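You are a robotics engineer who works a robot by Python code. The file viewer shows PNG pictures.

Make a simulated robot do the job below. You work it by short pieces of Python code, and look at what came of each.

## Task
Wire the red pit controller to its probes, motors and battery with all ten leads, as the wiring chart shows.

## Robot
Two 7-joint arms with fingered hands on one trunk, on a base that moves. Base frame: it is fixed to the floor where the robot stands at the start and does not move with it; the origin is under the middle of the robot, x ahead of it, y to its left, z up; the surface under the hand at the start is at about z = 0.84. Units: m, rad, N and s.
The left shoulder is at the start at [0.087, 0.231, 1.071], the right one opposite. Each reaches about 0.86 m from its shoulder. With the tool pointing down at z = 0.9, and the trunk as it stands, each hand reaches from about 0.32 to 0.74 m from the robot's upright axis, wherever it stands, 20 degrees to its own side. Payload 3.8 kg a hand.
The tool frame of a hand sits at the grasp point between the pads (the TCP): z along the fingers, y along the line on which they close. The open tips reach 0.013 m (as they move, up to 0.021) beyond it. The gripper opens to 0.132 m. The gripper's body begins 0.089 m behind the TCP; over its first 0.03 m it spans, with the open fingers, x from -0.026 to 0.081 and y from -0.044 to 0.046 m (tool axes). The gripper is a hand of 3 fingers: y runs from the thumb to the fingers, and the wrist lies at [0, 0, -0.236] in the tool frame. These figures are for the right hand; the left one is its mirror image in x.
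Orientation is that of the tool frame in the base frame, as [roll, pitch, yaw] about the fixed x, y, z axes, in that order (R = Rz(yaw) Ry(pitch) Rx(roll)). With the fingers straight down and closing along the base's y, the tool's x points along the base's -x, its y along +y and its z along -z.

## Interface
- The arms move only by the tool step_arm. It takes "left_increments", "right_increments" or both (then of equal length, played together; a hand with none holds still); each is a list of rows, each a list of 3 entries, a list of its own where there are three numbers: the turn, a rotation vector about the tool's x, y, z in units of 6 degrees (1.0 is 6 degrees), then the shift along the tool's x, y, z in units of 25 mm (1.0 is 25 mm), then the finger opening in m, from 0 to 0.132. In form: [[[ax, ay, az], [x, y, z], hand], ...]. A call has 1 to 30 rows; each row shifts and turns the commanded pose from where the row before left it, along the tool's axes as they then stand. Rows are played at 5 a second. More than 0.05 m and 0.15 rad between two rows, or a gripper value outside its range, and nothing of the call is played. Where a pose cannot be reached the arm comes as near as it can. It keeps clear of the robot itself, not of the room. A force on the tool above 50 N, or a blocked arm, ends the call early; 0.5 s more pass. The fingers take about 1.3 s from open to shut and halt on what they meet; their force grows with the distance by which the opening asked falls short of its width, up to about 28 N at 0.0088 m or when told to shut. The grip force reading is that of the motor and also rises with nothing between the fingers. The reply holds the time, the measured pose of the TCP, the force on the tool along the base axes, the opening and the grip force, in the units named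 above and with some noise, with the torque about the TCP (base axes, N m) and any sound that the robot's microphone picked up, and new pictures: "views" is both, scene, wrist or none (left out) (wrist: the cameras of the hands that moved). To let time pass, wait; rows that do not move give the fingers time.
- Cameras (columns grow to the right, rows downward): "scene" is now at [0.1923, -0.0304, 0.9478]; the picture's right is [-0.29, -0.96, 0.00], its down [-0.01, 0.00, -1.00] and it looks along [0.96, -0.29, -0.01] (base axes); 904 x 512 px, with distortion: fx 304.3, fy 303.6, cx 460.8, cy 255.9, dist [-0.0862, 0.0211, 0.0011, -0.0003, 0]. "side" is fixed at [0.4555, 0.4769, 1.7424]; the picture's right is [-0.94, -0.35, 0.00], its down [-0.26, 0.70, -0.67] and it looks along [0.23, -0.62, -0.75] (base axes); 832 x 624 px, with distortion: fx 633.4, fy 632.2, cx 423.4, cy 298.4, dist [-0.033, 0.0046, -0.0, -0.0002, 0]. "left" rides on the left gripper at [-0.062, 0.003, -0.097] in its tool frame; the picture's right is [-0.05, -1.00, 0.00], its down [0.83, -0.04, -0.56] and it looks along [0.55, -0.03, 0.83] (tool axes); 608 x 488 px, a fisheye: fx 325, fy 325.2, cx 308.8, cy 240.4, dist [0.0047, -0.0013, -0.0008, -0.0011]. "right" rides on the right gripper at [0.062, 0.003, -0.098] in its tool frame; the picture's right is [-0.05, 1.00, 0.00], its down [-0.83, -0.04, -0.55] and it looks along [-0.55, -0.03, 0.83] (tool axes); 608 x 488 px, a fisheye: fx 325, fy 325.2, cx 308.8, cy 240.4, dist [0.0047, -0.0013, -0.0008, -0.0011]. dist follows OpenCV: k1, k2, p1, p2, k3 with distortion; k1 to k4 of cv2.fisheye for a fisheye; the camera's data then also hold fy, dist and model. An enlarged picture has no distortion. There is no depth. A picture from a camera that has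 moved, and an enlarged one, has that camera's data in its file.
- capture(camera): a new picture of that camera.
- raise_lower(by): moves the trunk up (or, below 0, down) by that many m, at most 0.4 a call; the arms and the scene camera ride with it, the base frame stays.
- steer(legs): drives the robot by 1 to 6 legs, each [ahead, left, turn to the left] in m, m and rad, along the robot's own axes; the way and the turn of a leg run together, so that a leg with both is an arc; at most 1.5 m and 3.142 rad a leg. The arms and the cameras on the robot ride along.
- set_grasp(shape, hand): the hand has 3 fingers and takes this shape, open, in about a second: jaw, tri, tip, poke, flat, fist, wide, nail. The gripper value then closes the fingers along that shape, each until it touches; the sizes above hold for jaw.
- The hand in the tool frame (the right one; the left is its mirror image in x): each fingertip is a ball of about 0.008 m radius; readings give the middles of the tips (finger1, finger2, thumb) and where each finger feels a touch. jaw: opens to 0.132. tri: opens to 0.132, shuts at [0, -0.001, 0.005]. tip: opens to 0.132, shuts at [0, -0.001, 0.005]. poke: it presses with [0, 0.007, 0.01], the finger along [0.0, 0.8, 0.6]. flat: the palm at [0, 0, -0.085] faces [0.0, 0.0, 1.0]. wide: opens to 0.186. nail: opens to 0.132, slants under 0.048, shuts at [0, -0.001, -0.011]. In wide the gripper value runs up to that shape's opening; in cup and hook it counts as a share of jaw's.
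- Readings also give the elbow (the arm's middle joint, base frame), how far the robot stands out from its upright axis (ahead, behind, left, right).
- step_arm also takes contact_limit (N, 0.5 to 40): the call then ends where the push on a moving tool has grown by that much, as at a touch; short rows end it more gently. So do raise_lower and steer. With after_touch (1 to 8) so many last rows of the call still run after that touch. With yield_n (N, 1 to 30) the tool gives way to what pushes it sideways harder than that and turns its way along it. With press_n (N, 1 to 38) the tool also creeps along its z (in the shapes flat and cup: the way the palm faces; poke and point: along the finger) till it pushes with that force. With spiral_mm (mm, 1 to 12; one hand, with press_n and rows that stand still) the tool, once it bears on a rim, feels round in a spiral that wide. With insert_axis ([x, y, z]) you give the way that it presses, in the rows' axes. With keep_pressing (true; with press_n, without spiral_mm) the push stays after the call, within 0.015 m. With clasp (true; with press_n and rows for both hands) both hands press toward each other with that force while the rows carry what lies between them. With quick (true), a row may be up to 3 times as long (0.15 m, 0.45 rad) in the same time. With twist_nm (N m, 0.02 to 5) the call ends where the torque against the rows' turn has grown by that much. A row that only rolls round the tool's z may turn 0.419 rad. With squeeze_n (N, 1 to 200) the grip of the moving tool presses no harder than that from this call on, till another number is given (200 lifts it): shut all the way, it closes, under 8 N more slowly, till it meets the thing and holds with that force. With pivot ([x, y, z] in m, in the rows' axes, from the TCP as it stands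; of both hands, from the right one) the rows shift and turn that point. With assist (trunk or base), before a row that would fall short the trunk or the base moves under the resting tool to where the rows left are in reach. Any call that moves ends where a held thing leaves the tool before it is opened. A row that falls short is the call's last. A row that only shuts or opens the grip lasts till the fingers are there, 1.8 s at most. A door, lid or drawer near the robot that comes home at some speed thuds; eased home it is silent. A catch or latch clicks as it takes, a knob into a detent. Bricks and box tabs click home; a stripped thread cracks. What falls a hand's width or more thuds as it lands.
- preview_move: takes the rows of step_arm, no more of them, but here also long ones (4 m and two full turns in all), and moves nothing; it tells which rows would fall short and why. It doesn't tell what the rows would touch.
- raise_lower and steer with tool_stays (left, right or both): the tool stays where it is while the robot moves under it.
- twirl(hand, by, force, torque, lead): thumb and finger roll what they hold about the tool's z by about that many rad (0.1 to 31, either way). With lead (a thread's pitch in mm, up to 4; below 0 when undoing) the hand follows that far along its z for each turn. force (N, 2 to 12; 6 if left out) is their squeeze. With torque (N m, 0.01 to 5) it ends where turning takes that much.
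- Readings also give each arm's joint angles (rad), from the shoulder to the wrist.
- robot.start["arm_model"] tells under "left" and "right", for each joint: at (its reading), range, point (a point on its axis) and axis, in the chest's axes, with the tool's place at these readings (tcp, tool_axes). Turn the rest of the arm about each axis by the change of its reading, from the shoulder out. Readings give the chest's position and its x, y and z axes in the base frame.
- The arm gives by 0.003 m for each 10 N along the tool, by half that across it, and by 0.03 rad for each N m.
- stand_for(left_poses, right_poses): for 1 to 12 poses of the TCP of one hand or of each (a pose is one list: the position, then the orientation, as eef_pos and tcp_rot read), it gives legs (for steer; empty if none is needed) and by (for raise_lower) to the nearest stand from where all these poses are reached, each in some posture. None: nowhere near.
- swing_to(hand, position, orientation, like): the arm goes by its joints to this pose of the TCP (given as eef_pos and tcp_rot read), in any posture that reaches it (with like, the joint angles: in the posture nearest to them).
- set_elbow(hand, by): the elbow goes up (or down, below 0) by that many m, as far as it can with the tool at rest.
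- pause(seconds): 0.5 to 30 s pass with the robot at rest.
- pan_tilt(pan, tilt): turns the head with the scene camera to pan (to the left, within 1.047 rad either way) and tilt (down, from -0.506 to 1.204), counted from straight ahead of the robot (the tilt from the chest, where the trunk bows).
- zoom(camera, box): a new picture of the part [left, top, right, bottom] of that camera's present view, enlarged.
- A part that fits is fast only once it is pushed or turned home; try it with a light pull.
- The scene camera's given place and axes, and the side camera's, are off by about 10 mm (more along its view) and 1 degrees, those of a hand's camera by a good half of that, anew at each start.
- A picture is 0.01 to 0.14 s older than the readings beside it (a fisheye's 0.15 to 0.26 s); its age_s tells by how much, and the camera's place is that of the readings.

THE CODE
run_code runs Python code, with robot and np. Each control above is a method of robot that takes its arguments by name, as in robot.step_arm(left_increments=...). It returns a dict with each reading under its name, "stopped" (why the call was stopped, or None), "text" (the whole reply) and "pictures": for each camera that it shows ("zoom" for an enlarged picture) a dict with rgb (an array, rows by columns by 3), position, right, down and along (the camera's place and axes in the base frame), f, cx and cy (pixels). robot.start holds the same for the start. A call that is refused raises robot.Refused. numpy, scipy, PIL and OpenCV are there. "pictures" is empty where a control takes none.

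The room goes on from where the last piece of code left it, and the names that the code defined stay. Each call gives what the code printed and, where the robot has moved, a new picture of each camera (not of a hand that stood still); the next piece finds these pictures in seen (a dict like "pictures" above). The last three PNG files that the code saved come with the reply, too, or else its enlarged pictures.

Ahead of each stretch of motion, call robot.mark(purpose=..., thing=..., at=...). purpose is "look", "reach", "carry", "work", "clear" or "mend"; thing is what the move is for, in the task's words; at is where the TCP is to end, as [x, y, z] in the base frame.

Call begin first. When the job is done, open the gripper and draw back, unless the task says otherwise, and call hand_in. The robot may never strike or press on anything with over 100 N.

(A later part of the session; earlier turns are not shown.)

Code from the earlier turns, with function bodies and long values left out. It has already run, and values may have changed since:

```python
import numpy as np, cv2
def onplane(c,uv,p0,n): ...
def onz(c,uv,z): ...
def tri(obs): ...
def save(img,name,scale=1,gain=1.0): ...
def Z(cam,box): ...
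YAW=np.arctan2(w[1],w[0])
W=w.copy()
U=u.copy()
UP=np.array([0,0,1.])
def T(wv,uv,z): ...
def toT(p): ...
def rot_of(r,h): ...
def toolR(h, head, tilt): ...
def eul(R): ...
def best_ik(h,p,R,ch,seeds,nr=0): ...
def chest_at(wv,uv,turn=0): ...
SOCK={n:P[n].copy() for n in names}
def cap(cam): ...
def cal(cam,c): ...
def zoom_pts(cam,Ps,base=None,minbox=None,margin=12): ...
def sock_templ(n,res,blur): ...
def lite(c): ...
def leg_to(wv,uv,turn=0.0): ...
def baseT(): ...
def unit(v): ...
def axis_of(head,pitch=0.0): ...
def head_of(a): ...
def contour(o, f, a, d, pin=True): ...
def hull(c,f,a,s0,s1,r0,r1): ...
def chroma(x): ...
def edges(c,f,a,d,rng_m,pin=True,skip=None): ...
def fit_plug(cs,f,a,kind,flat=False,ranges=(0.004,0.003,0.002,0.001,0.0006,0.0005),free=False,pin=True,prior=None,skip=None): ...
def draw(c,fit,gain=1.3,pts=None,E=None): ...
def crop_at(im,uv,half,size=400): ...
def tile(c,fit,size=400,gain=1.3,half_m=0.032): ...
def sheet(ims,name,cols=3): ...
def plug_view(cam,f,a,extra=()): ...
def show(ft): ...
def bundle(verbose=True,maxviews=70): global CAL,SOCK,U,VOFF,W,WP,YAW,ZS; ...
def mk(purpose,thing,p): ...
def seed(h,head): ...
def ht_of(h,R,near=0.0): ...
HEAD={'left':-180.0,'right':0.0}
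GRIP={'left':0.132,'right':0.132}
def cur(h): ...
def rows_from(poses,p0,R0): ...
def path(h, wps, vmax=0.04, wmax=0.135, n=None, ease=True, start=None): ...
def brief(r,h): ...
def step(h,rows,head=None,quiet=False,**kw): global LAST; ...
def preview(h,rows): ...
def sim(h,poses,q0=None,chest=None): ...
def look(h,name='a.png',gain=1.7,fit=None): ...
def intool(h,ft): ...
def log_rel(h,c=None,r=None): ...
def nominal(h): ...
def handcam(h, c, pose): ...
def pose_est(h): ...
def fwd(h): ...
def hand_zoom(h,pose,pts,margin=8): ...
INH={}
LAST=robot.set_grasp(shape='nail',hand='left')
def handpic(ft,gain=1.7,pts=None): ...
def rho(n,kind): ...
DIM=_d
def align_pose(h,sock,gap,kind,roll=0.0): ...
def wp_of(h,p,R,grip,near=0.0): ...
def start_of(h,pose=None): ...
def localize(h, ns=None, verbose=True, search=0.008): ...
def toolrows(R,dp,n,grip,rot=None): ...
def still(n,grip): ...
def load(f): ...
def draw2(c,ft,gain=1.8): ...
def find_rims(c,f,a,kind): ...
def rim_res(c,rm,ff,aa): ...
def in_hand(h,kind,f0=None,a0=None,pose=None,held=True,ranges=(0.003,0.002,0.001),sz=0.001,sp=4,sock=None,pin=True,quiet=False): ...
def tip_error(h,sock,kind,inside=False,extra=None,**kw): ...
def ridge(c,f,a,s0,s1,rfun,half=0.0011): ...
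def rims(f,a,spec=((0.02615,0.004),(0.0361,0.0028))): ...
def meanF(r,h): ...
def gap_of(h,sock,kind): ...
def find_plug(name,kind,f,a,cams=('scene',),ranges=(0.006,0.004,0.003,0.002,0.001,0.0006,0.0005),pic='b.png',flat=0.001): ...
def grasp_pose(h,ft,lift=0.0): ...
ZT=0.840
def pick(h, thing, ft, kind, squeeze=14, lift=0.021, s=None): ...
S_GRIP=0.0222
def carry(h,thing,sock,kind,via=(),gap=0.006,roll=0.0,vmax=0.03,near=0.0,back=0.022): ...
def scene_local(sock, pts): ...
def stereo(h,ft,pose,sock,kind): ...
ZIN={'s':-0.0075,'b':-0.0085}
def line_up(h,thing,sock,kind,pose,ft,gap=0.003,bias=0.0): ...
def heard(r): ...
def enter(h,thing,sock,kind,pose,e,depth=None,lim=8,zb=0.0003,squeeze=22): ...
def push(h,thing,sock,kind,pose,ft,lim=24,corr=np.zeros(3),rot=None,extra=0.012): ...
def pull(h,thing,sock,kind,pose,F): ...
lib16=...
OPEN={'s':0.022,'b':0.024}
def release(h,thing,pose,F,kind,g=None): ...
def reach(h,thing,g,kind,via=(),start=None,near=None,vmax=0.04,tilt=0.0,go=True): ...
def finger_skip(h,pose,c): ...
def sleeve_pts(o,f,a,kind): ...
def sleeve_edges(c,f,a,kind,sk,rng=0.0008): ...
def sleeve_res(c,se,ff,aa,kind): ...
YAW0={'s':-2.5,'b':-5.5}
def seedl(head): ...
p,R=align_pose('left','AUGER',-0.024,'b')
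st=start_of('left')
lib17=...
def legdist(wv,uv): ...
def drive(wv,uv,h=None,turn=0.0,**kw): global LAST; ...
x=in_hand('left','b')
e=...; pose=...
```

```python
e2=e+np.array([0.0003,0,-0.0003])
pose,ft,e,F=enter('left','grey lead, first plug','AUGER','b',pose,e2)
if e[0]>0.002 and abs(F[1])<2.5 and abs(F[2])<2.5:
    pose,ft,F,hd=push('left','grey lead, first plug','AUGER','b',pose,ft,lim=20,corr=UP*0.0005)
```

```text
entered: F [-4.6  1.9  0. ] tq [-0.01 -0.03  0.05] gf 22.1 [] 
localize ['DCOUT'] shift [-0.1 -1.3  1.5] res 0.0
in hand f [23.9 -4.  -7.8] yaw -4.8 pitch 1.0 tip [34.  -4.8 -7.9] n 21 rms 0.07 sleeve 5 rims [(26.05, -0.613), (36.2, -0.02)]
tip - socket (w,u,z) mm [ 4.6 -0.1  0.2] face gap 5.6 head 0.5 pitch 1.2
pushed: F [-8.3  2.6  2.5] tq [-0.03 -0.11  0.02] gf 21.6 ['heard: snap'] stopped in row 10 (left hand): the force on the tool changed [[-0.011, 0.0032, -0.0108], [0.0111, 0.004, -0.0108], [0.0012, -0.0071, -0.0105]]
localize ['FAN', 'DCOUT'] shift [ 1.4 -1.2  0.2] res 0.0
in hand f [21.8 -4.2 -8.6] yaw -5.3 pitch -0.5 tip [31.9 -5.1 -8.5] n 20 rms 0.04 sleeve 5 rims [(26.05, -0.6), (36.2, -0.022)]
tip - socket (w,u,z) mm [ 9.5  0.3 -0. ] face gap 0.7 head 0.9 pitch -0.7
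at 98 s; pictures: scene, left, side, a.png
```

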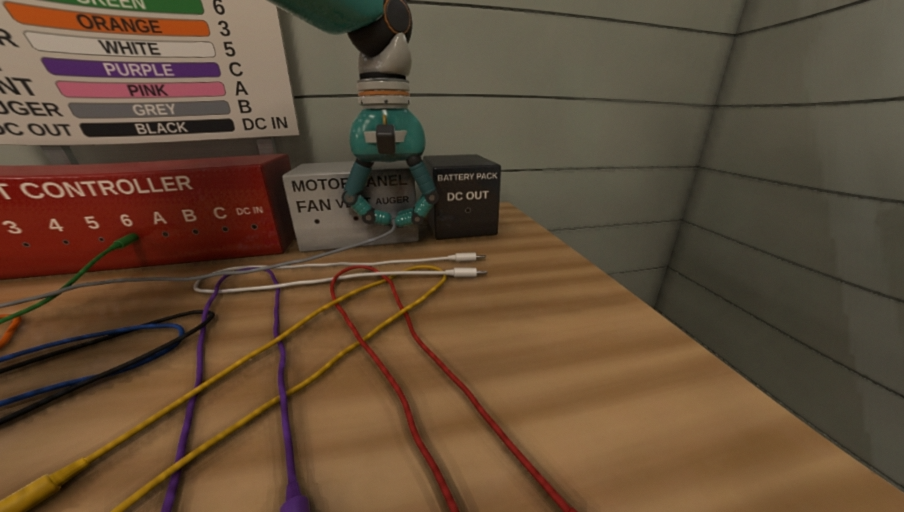

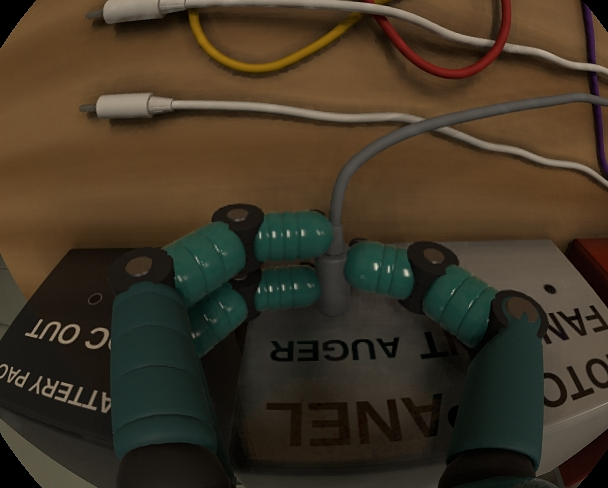

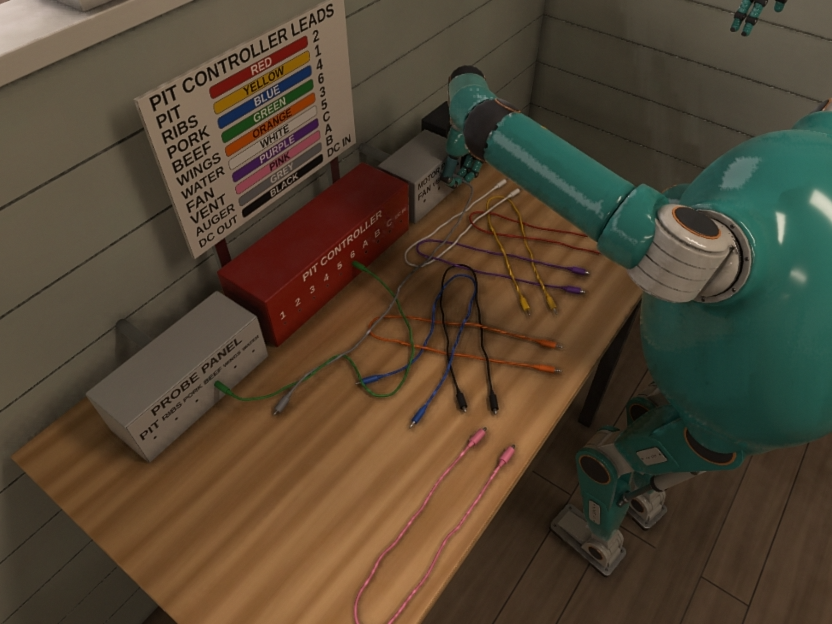

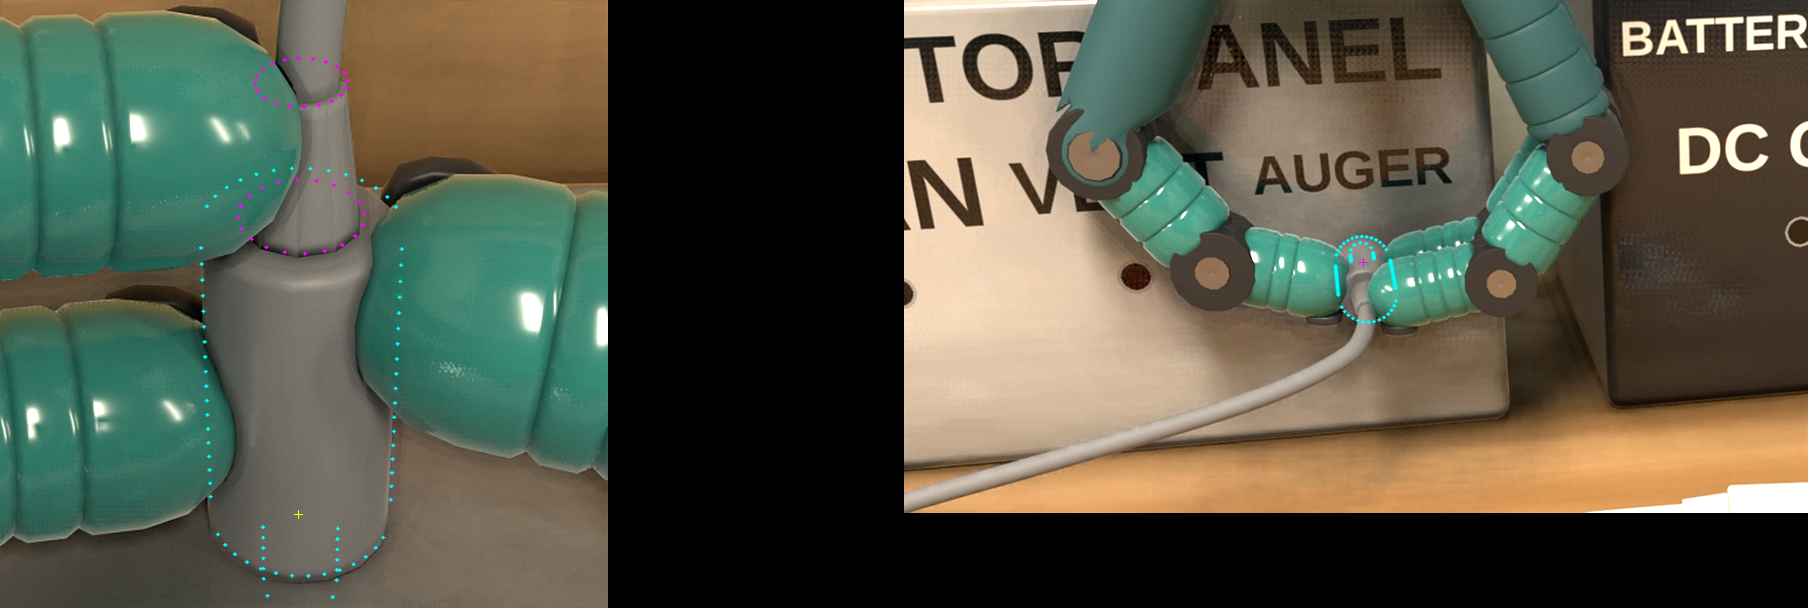

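```python
ok,pose,F=pull('left','grey lead, first plug','AUGER','b',pose,F); print(ok)
w1=find_plug('W1','s',T(0.8335,-0.457,ZT+0.0054),axis_of(-96),cams=('scene','side'),pic='b.png',ranges=(0.008,0.006,0.004,0.002,0.001,0.0006))
w2=find_plug('W2','s',T(0.791,-0.447,ZT+0.0054),axis_of(-100),cams=('scene','side'),pic='c.png',ranges=(0.008,0.006,0.004,0.002,0.001,0.0006))
def neighbours(g,others):
    a=axis_of(head_of(g['a'])[0]); n=np.cross(UP,a)
    for o in others:
        print('  neighbour (along from face, left):',[np.round([(q-g['f'])@a*1e3,(q-g['f'])@n*1e3]).tolist() for q in (o['f'],o['f']-o['a']*0.026,o['f']-o['a']*0.036)])
neighbours(w1,[w2])
```

```text
pull F [3.8 1.  1.7] gap 0.5 []
True
W1 f(T)=[ 0.8322 -0.4525  0.8455] head -97.6 pitch -0.1 n=122 rms=0.07
W2 f(T)=[ 0.7902 -0.4416  0.8458] head -100.1 pitch -0.5 n=125 rms=0.10
  neighbour (along from face, left): [[-5.0, -43.0], [-31.0, -42.0], [-41.0, -41.0]]
at 100 s; pictures: scene, side, b.png, c.png
```

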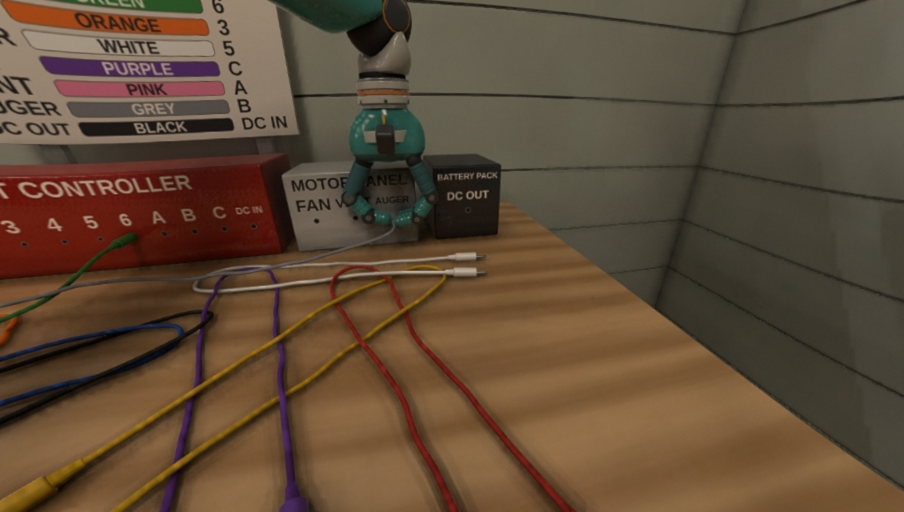

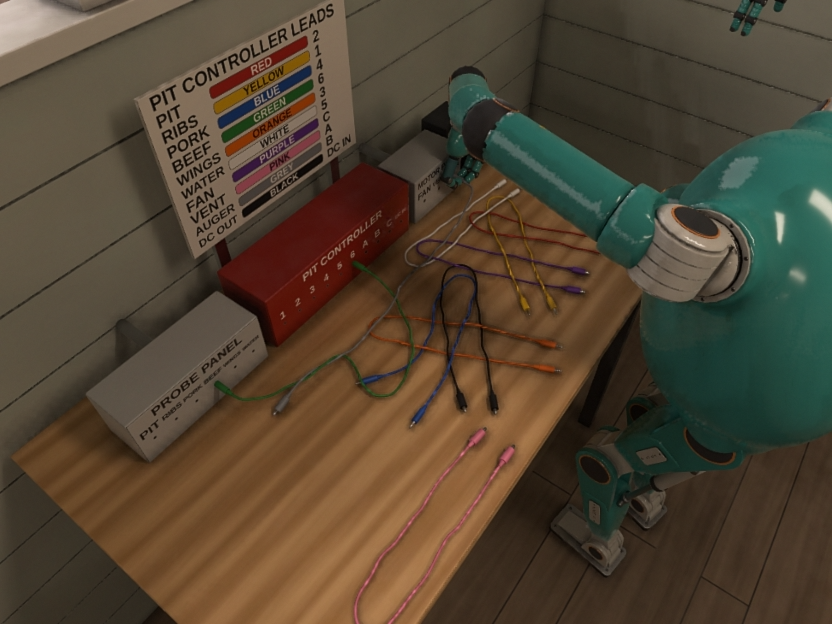

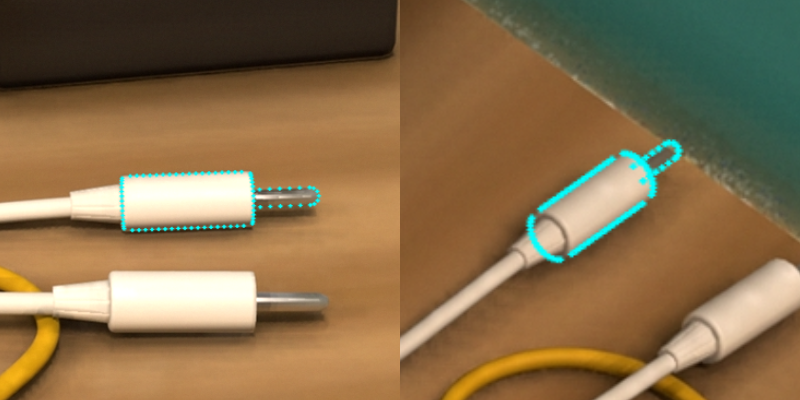

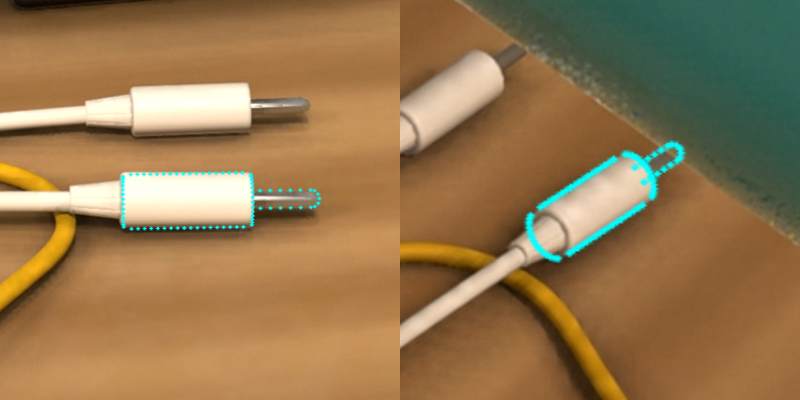

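```python
lib16=lib16.replace("tilt=0.0,go=True):","tilt=0.0,go=True,o=None,off=np.zeros(3)):").replace("o=OPEN[kind]; mk(","o=o or OPEN[kind]; pg=pg+off; hd+=YAW0[kind]*(1 if h=='left' else -1); mk(")
open('lib16.py','w').write(lib16); exec(lib16)
st,up=release('left','grey lead, first plug',pose,F,'b')
ft=reach('left','white lead, first plug',w1,'s',via=[up,(T(0.84,-0.375,0.908),-22,0,0.017),(T(0.826,-0.41,0.90),-62,0,0.016)],start=st,o=0.016,off=-W*0.005+UP*0.003)
if ft:
    pose=pose_est('left'); pt,Rt=pose
    a=cal('scene',zoom_pts('scene',[pt+UP*0.06,pt-UP*0.02,pt+U*0.06,pt-U*0.06])); b=cal('side',zoom_pts('side',[pt+W*0.08+UP*0.04,pt-W*0.06]))
    sheet([draw(a,None,1.6),draw(b,None,1.8)],'b.png')
```

```text
released, width 0.0191 [] None
15 every row is in reach | sim (np.float64(0.0), np.float64(0.52))
t=104.1 left T=[ 0.8305 -0.4314  0.8547] head -100.5 tilt -0.1 roll [ 0.1  0.  -0. ] F(w,u,z)=[-0.1  0.8  0.4] width 0.0180 gf 0.0 q=[ 1.86  0.37 -1.67  0.98 -1.32  1.27  0.98] stop=None
   > left joints allow a turn about the tool's z of: [4.014, -2.094]
   > stops so far: 1
in hand f [19.7 -5.3 10.5] yaw -2.3 pitch -0.4 tip [33.6 -5.9 10.5] n 60 rms 0.03 sleeve 10 rims [(26.1, -0.411), (36.15, -0.073)]
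f(T)=[ 0.8326 -0.4514  0.8444] head -98.0 pitch -0.4 n=60 rms=0.03
at 104 s; pictures: scene, left, side, a.png, b.png
```

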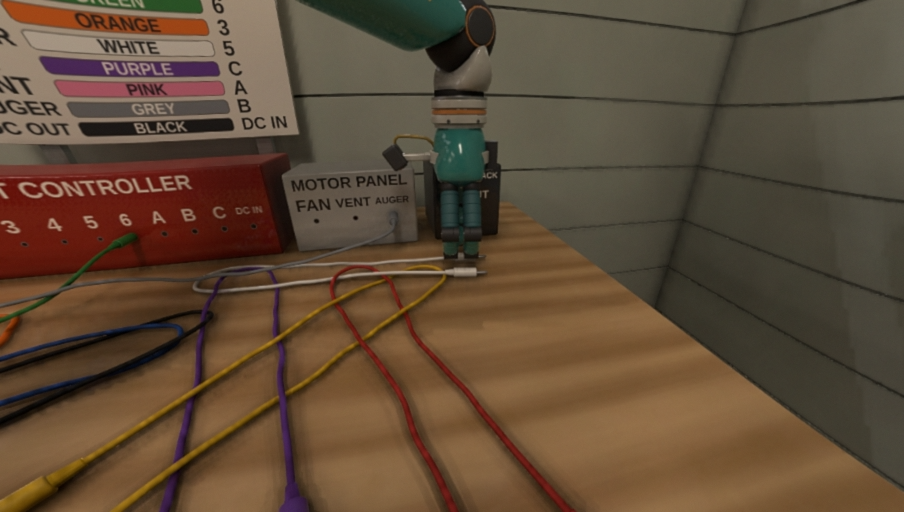

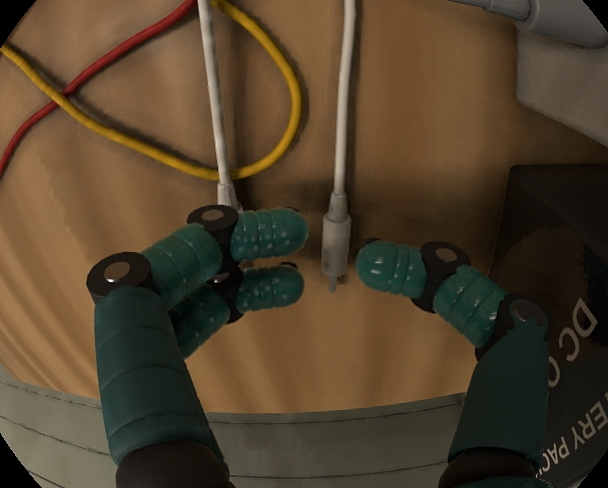

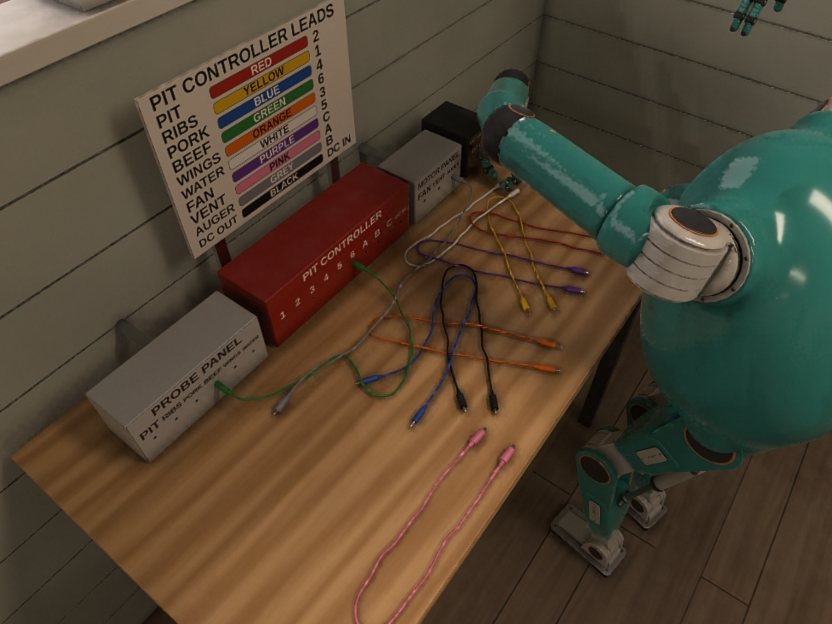

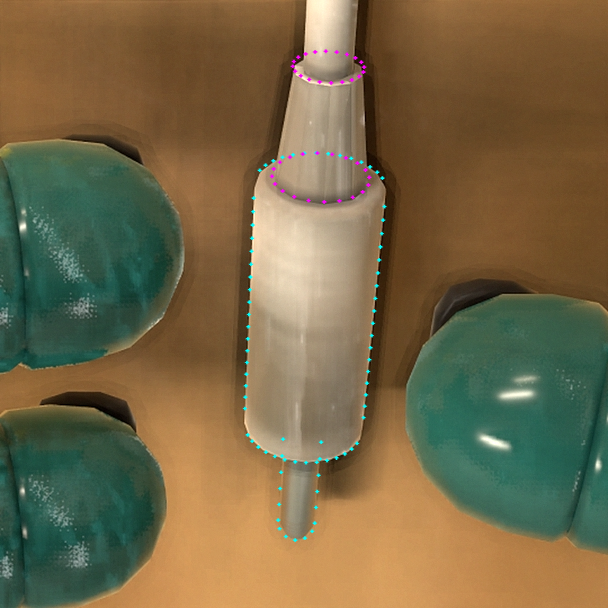

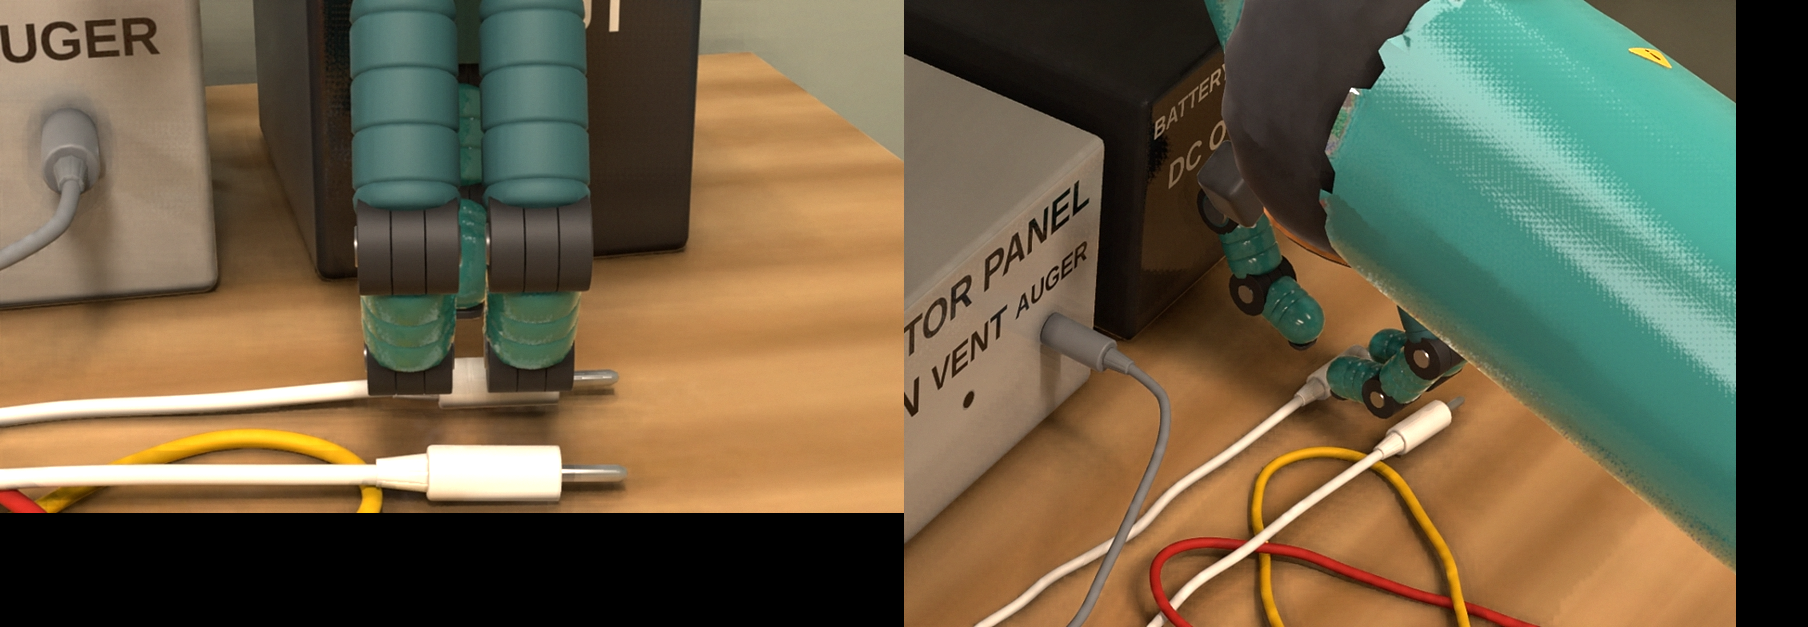

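```python
lc=handcam('left',cap('left'),pose)
p,e_=tri([(lc,(523,313)),(b,(1214-904,209))]); print('thumb joint in tool',(p-pt)@Rt*1e3,e_,'to the panel',(WP-p@W)*1e3,LAST['left_fingertips'])
mid=ft['ft']-ft['at']*S_GRIP; d=np.array([mid[0],mid[1]+0.0008,0]); print(d)
mk('reach','white lead, first plug',pt+Rt@(d+[0,0,0.019]))
rows=[[[0,0,0],[float(d[0]/0.025),float(d[1]/0.025),0.16],0.016]]+[[[0,0,0],[0,0,0.16],0.016]]*5
r=step('left',rows,contact_limit=2.5); print(r['left_fingertips'])
pose=pose_est('left'); ft=in_hand('left','s',(w1['f']-pose[0])@pose[1],w1['a']@pose[1],pose,held=False)
a=cal('scene',zoom_pts('scene',[pt+UP*0.03,pt-UP*0.02,pt+U*0.04,pt-U*0.04])); b=cal('side',zoom_pts('side',[pt+W*0.08+UP*0.04,pt-W*0.06]))
sheet([draw2(ft['cs'][0],ft),draw(a,None,1.6)],'a.png'); save(draw(b,None,1.8),'b.png')
```

```text
thumb joint in tool [  3.5372 -69.5861 -32.6361] [0.00018774038974020548, 0.00018774038974028645] to the panel 10.926949559872611 [[-0.0113, 0.0163, -0.0117], [0.0127, 0.0173, -0.0108], [0.0001, -0.0184, -0.0121]]
[-0.0025 -0.0036  0.    ]
t=105.7 left T=[ 0.8324 -0.4287  0.8417] head -100.2 tilt 0.1 roll [ 0. -0.  0.] F(w,u,z)=[0.4 0.  1.1] width 0.0164 gf 0.1 q=[ 1.84  0.36 -1.67  0.96 -1.32  1.26  0.97] stop=stopped in row 5 (left hand): the force on the tool changed by as much as was asked; the commanded pose now lies on the row's line, as far along as the tool got
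   > left_touch: [-, [0.0119, 0.0397, -0.0089], -]
   > left joints allow a turn about the tool's z of: [3.84, -2.094]
   > stops so far: 1
   > stopped in row 5 (left hand): the force on the tool changed by as much as was asked; the commanded pose now lies on the row's line, as far along as the tool got
[[-0.0113, 0.0163, -0.0117], [0.0125, 0.0159, -0.0109], [0.0001, -0.0184, -0.0121]]
in hand f [22.8 -2.2 -4. ] yaw -2.2 pitch -0.4 tip [36.7 -2.7 -4. ] n 59 rms 0.04 sleeve 10 rims [(26.0, -0.34), (36.2, -0.07)]
at 106 s; pictures: scene, left, side, a.png, b.png
```

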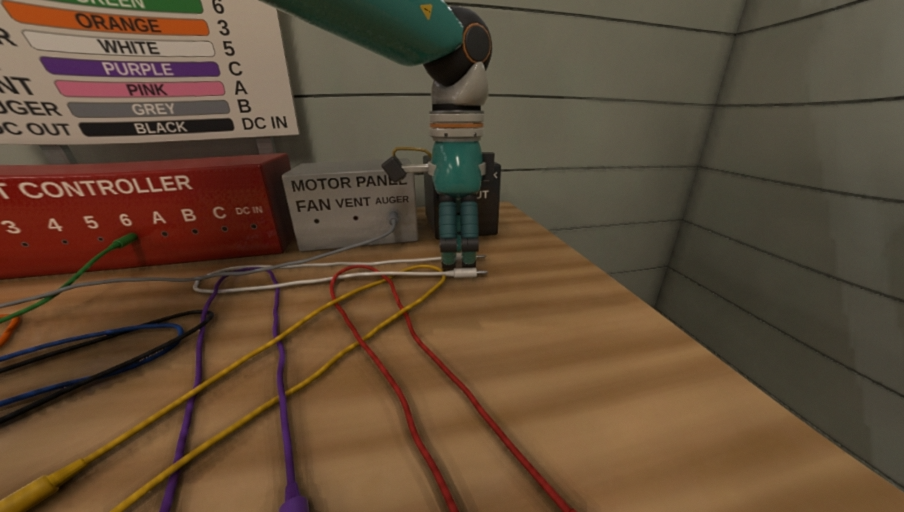

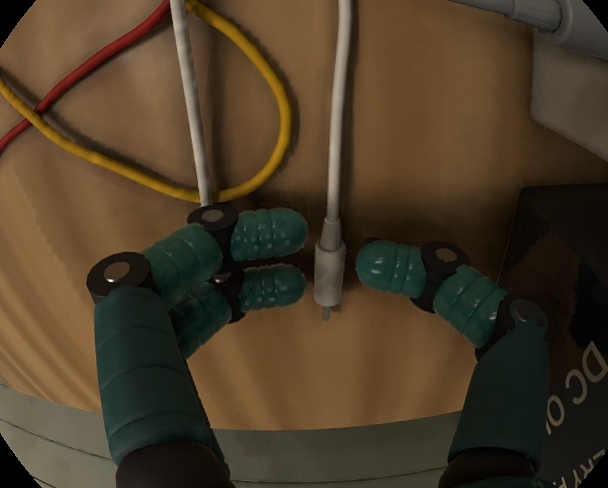

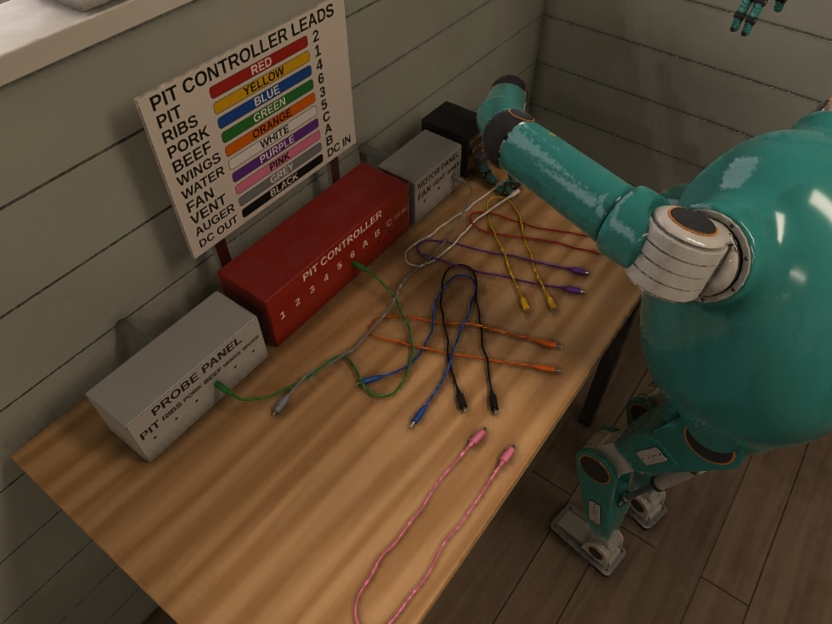

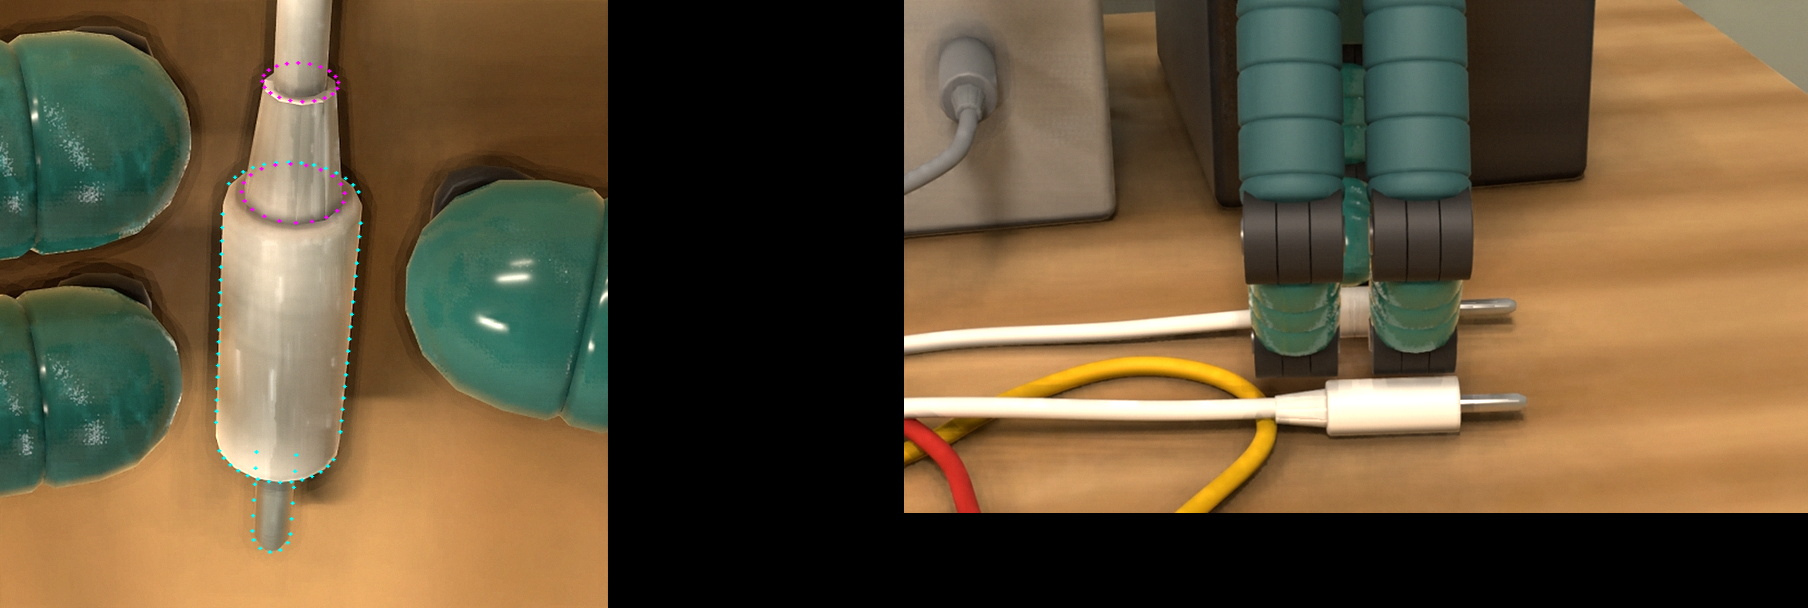

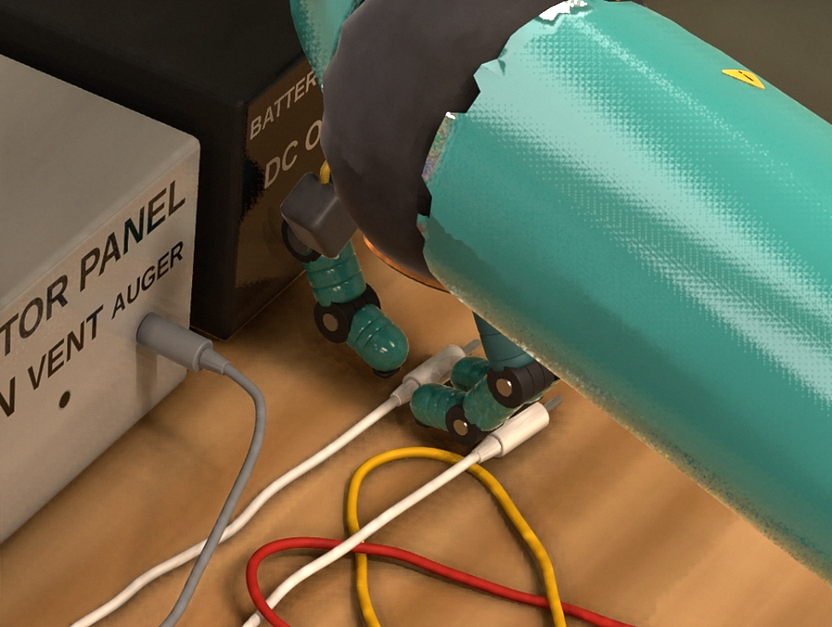

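```python
import glob
print(DIM,ZIN,YAW0,S_GRIP,OPEN,HEAD,GRIP)
print(LAST['text'])
save(cap('left')['rgb'],'a.png',1.5,1.5); save(cap('side')['rgb'],'b.png',1.5,1.2); save(cap('scene')['rgb'],'c.png',1.5,1.3)
```

```text
{'s': {'rb': 0.0054176599999999995, 'Lb': 0.025376399999999997, 'rp': 0.00176225, 'Lp': 0.013896599999999999}, 'b': {'rb': 0.0064448, 'Lb': 0.025376399999999997, 'rp': 0.0027189, 'Lp': 0.010170699999999998}} {'s': -0.0075, 'b': -0.0085} {'s': -2.5, 'b': -5.5} 0.0222 {'s': 0.022, 'b': 0.024} {'left': np.float64(-100.2290006910505), 'right': np.float64(-12.142207514790682)} {'left': 0.016, 'right': 0.132}
time_s: 105.7
left_eef_pos: [0.6759, -0.6479, 0.8417]
left_tcp_rot: [-3.141, -0.002, -2.038]
left_wrist_force: [0.4, -0.1, 1.1]
left_torque: [0.03, 0.08, -0.04]
left_width: 0.0164
left_gripper_force: 0.1
left_shape: nail
left_fingertips: [[-0.0113, 0.0163, -0.0117], [0.0125, 0.0159, -0.0109], [0.0001, -0.0184, -0.0121]]
left_touch: [-, [0.0119, 0.0397, -0.0089], -]
left_joint angles: [1.838, 0.361, -1.674, 0.955, -1.325, 1.26, 0.969]
left_elbow: [0.6109, -0.3712, 1.1631]
right_eef_pos: [0.2481, -0.8729, 1.2118]
right_tcp_rot: [3.139, -0.001, 2.639]
right_wrist_force: [0.3, -0.2, 0.4]
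right_torque: [-0.01, 0.01, -0.01]
right_width: 0.1319
right_gripper_force: 0.1
right_shape: jaw
right_fingertips: [[0.0119, 0.0733, 0.0048], [-0.0124, 0.0737, 0.0054], [-0.0001, -0.0746, 0.0045]]
right_joint angles: [0.688, 2.531, -0.241, 1.81, -0.637, 1.639, 1.717]
right_elbow: [-0.023, -0.752, 1.4035]
left joints allow a turn about the tool's z of: [3.84, -2.094]
trunk travel left (down, up): [-0.451, 0.031]
robot x, y, heading: [0.1826, -0.3677, -0.498]
stands out: [0.638, 0.28, 0.304, 0.51]
chest position: [0.1925, -0.3699, 1.1551]
chest axes: [[0.8469, -0.465, -0.2578], [0.4813, 0.8766, 0.0], [0.226, -0.124, 0.9662]]
head pan, tilt: [0.0, 0.452]
stops so far: 1
stopped in row 5 (left hand): the force on the tool changed by as much as was asked; the commanded pose now lies on the row's line, as far along as the tool got
at 106 s; pictures: a.png, b.png, c.png
```

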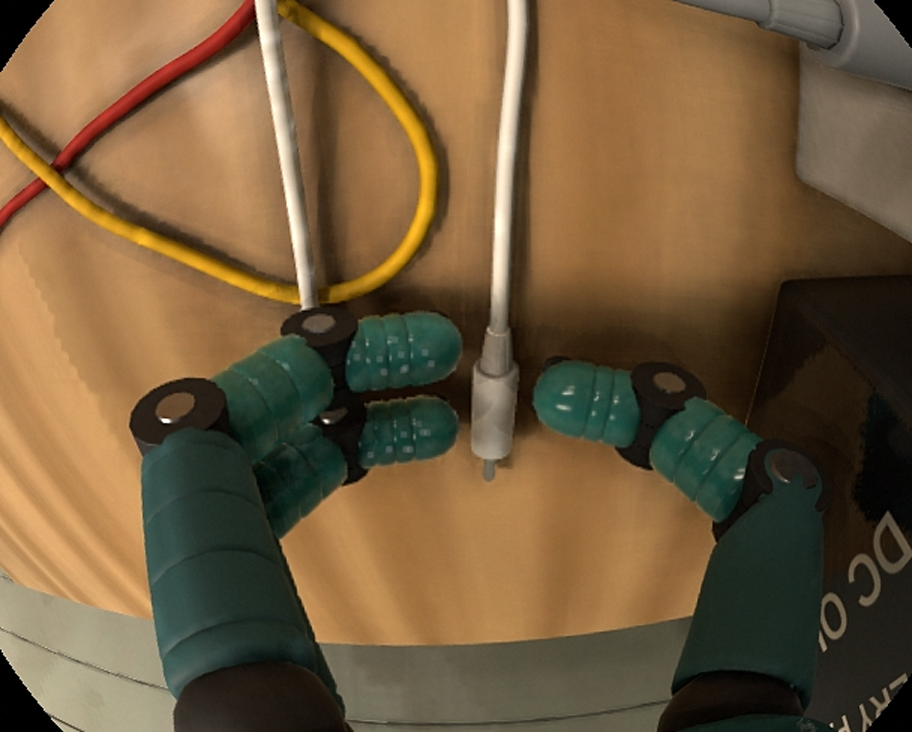

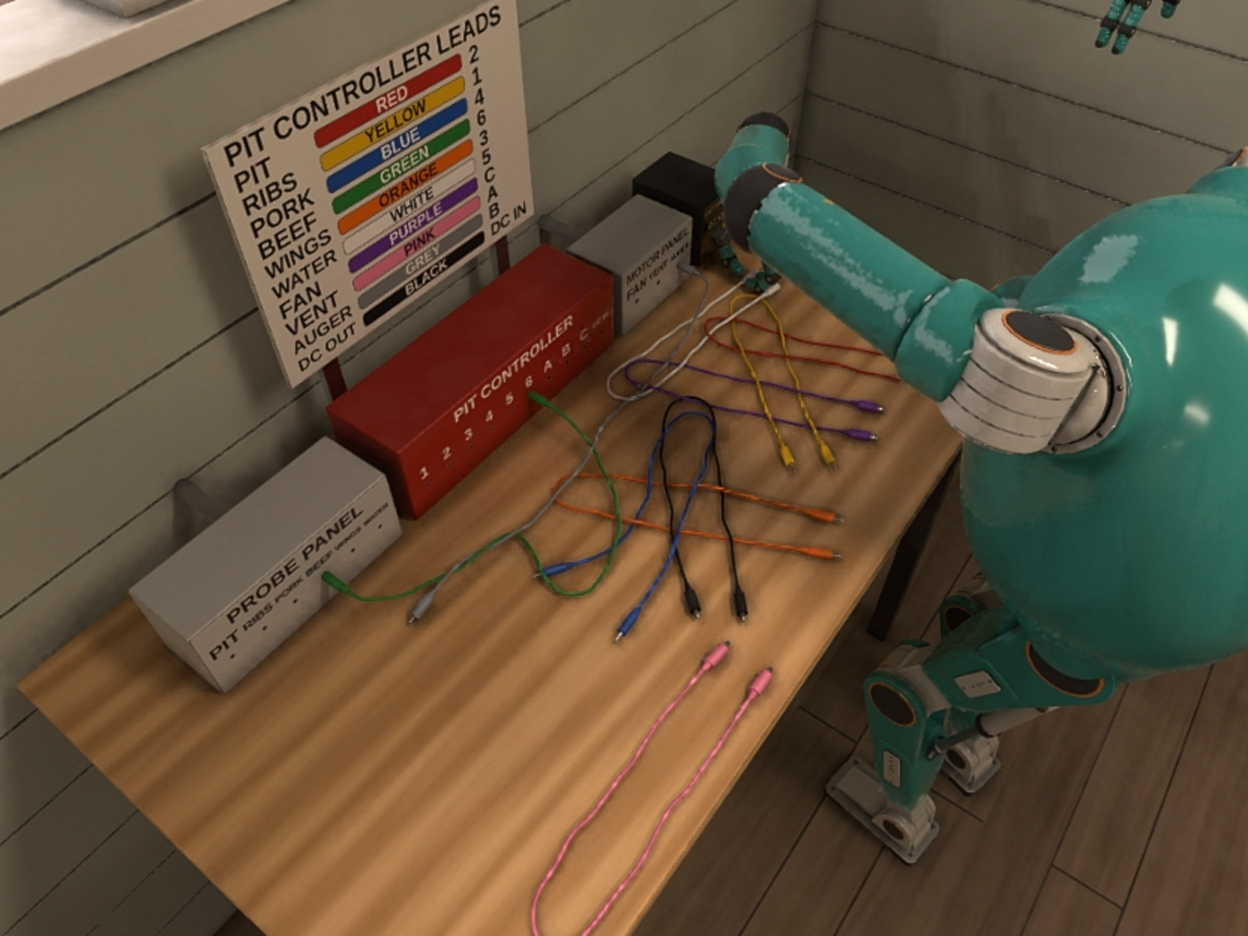

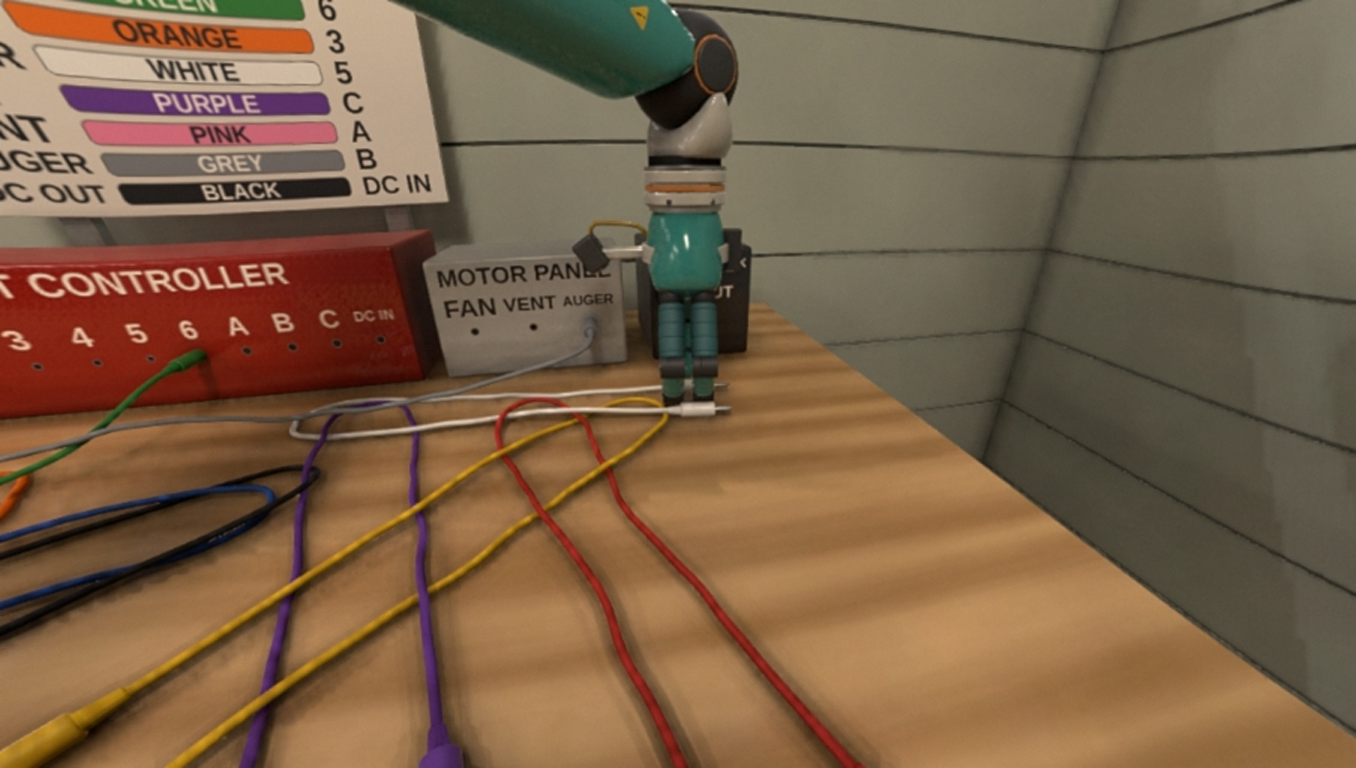

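```python
pose=pose_est('left'); c=handcam('left',cap('left'),pose); p,R=pose
z=handcam('left',Z('left',[330,130,608,408]),pose)
save(z['rgb'],'a.png',1,2.2); print(z['rgb'].shape)
def tl(c,uv,x): 
    P_=onplane(c,uv,p+R@np.array([x,0,0]),R[:,0]); return np.round((P_-p)@R*1e3,1)
for nm,uv,x in [('th1',(669,382),-0.0095),('th2',(793,467),-0.0105),('f1',(318,322),-0.0215),('f2',(175,407),-0.0225)]:
    print(nm,tl(c,np.array(uv)/1.5-0.17,x))
print(toT(onz(c,np.array([(779,290),(762,360),(748,425)])/1.5,ZT)))
z2=handcam('left',Z('left',[60,130,338,408]),pose); save(z2['rgb'],'b.png',1,2.0)
s=cal('scene',zoom_pts('scene',[T(0.79,-0.38,0.84),T(0.79,-0.47,0.84),T(0.83,-0.43,0.88)])); save(s['rgb'],'c.png',1,1.6)
```

```text
(608, 608, 3)
th1 [[ -9.5 -38.5 -16.7]]
th2 [[-10.5 -56.6 -44.8]]
f1 [[-21.5  35.5 -18.9]]
f2 [[-22.5  51.7 -47.7]]
[[ 0.9096 -0.4159  0.84  ]
 [ 0.909  -0.4377  0.84  ]
 [ 0.9104 -0.4623  0.84  ]]
at 106 s; pictures: a.png, b.png, c.png
```

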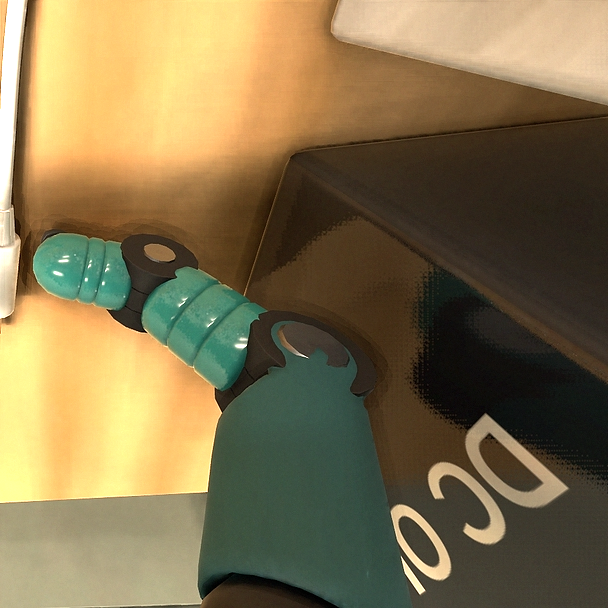

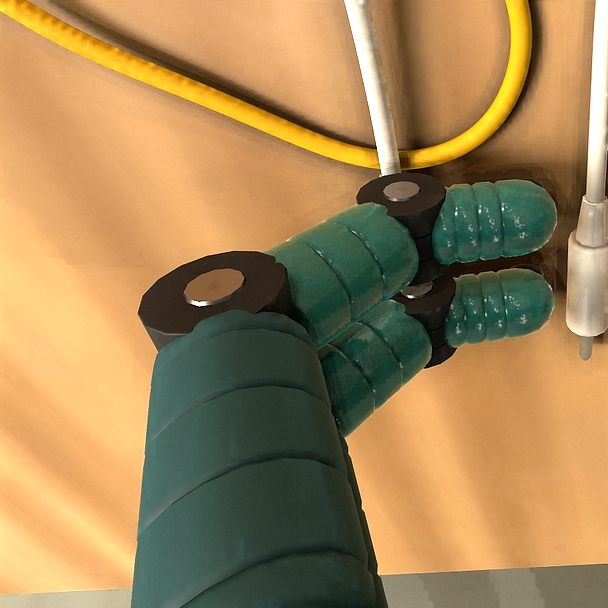

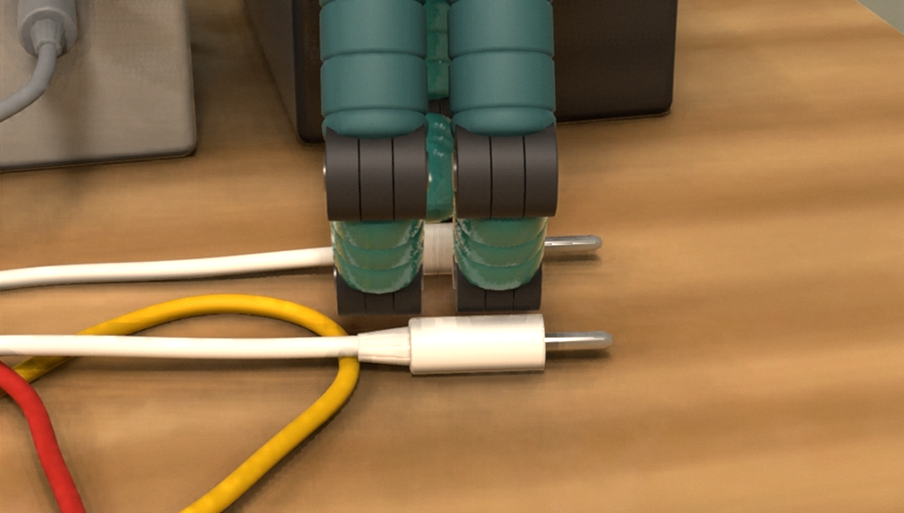

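```python
h='left'; g=0.016; mk('reach','white lead plug',T(0.833,-0.429,0.837))
rows=[[[-0.375,0,0],[0.012,-0.016,0.05],g]]*2+still(3,g)
r=step(h,rows,press_n=3); print(r['left_touch'],r['left_fingertips'])
x=in_hand(h,'s',np.array([0.0222,-0.002,-0.008]),ft['at'],held=False); save(draw2(x['cs'][0],x),'a.png')
```

```text
t=107.0 left T=[ 0.8343 -0.4292  0.8382] head -100.2 tilt -0.0 roll [-4.4  0.   0. ] F(w,u,z)=[ 0.4 -0.1  2.7] width 0.0172 gf 0.1 q=[ 1.81  0.3  -1.65  0.79 -1.27  1.34  0.86] stop=None
   > left_mean force: [0.65, -0.16, 1.36]
   > left_touch: [-, -, [-0.0007, -0.0188, -0.0033]]
   > right_mean force: [0.06, 0.29, 0.23]
   > left joints allow a turn about the tool's z of: [3.84, -2.269]
   > stops so far: 1
[None, None, [-0.0007, -0.0188, -0.0033]] [[-0.0113, 0.0163, -0.0117], [0.0125, 0.0159, -0.0109], [0.0002, -0.0172, -0.0121]]
in hand f [21.9 -1.7 -7.8] yaw -2.0 pitch -0.3 tip [35.8 -2.1 -7.7] n 58 rms 0.03 sleeve 10 rims [(26.05, -0.332), (36.2, -0.07)]
at 107 s; pictures: scene, left, side, a.png
```

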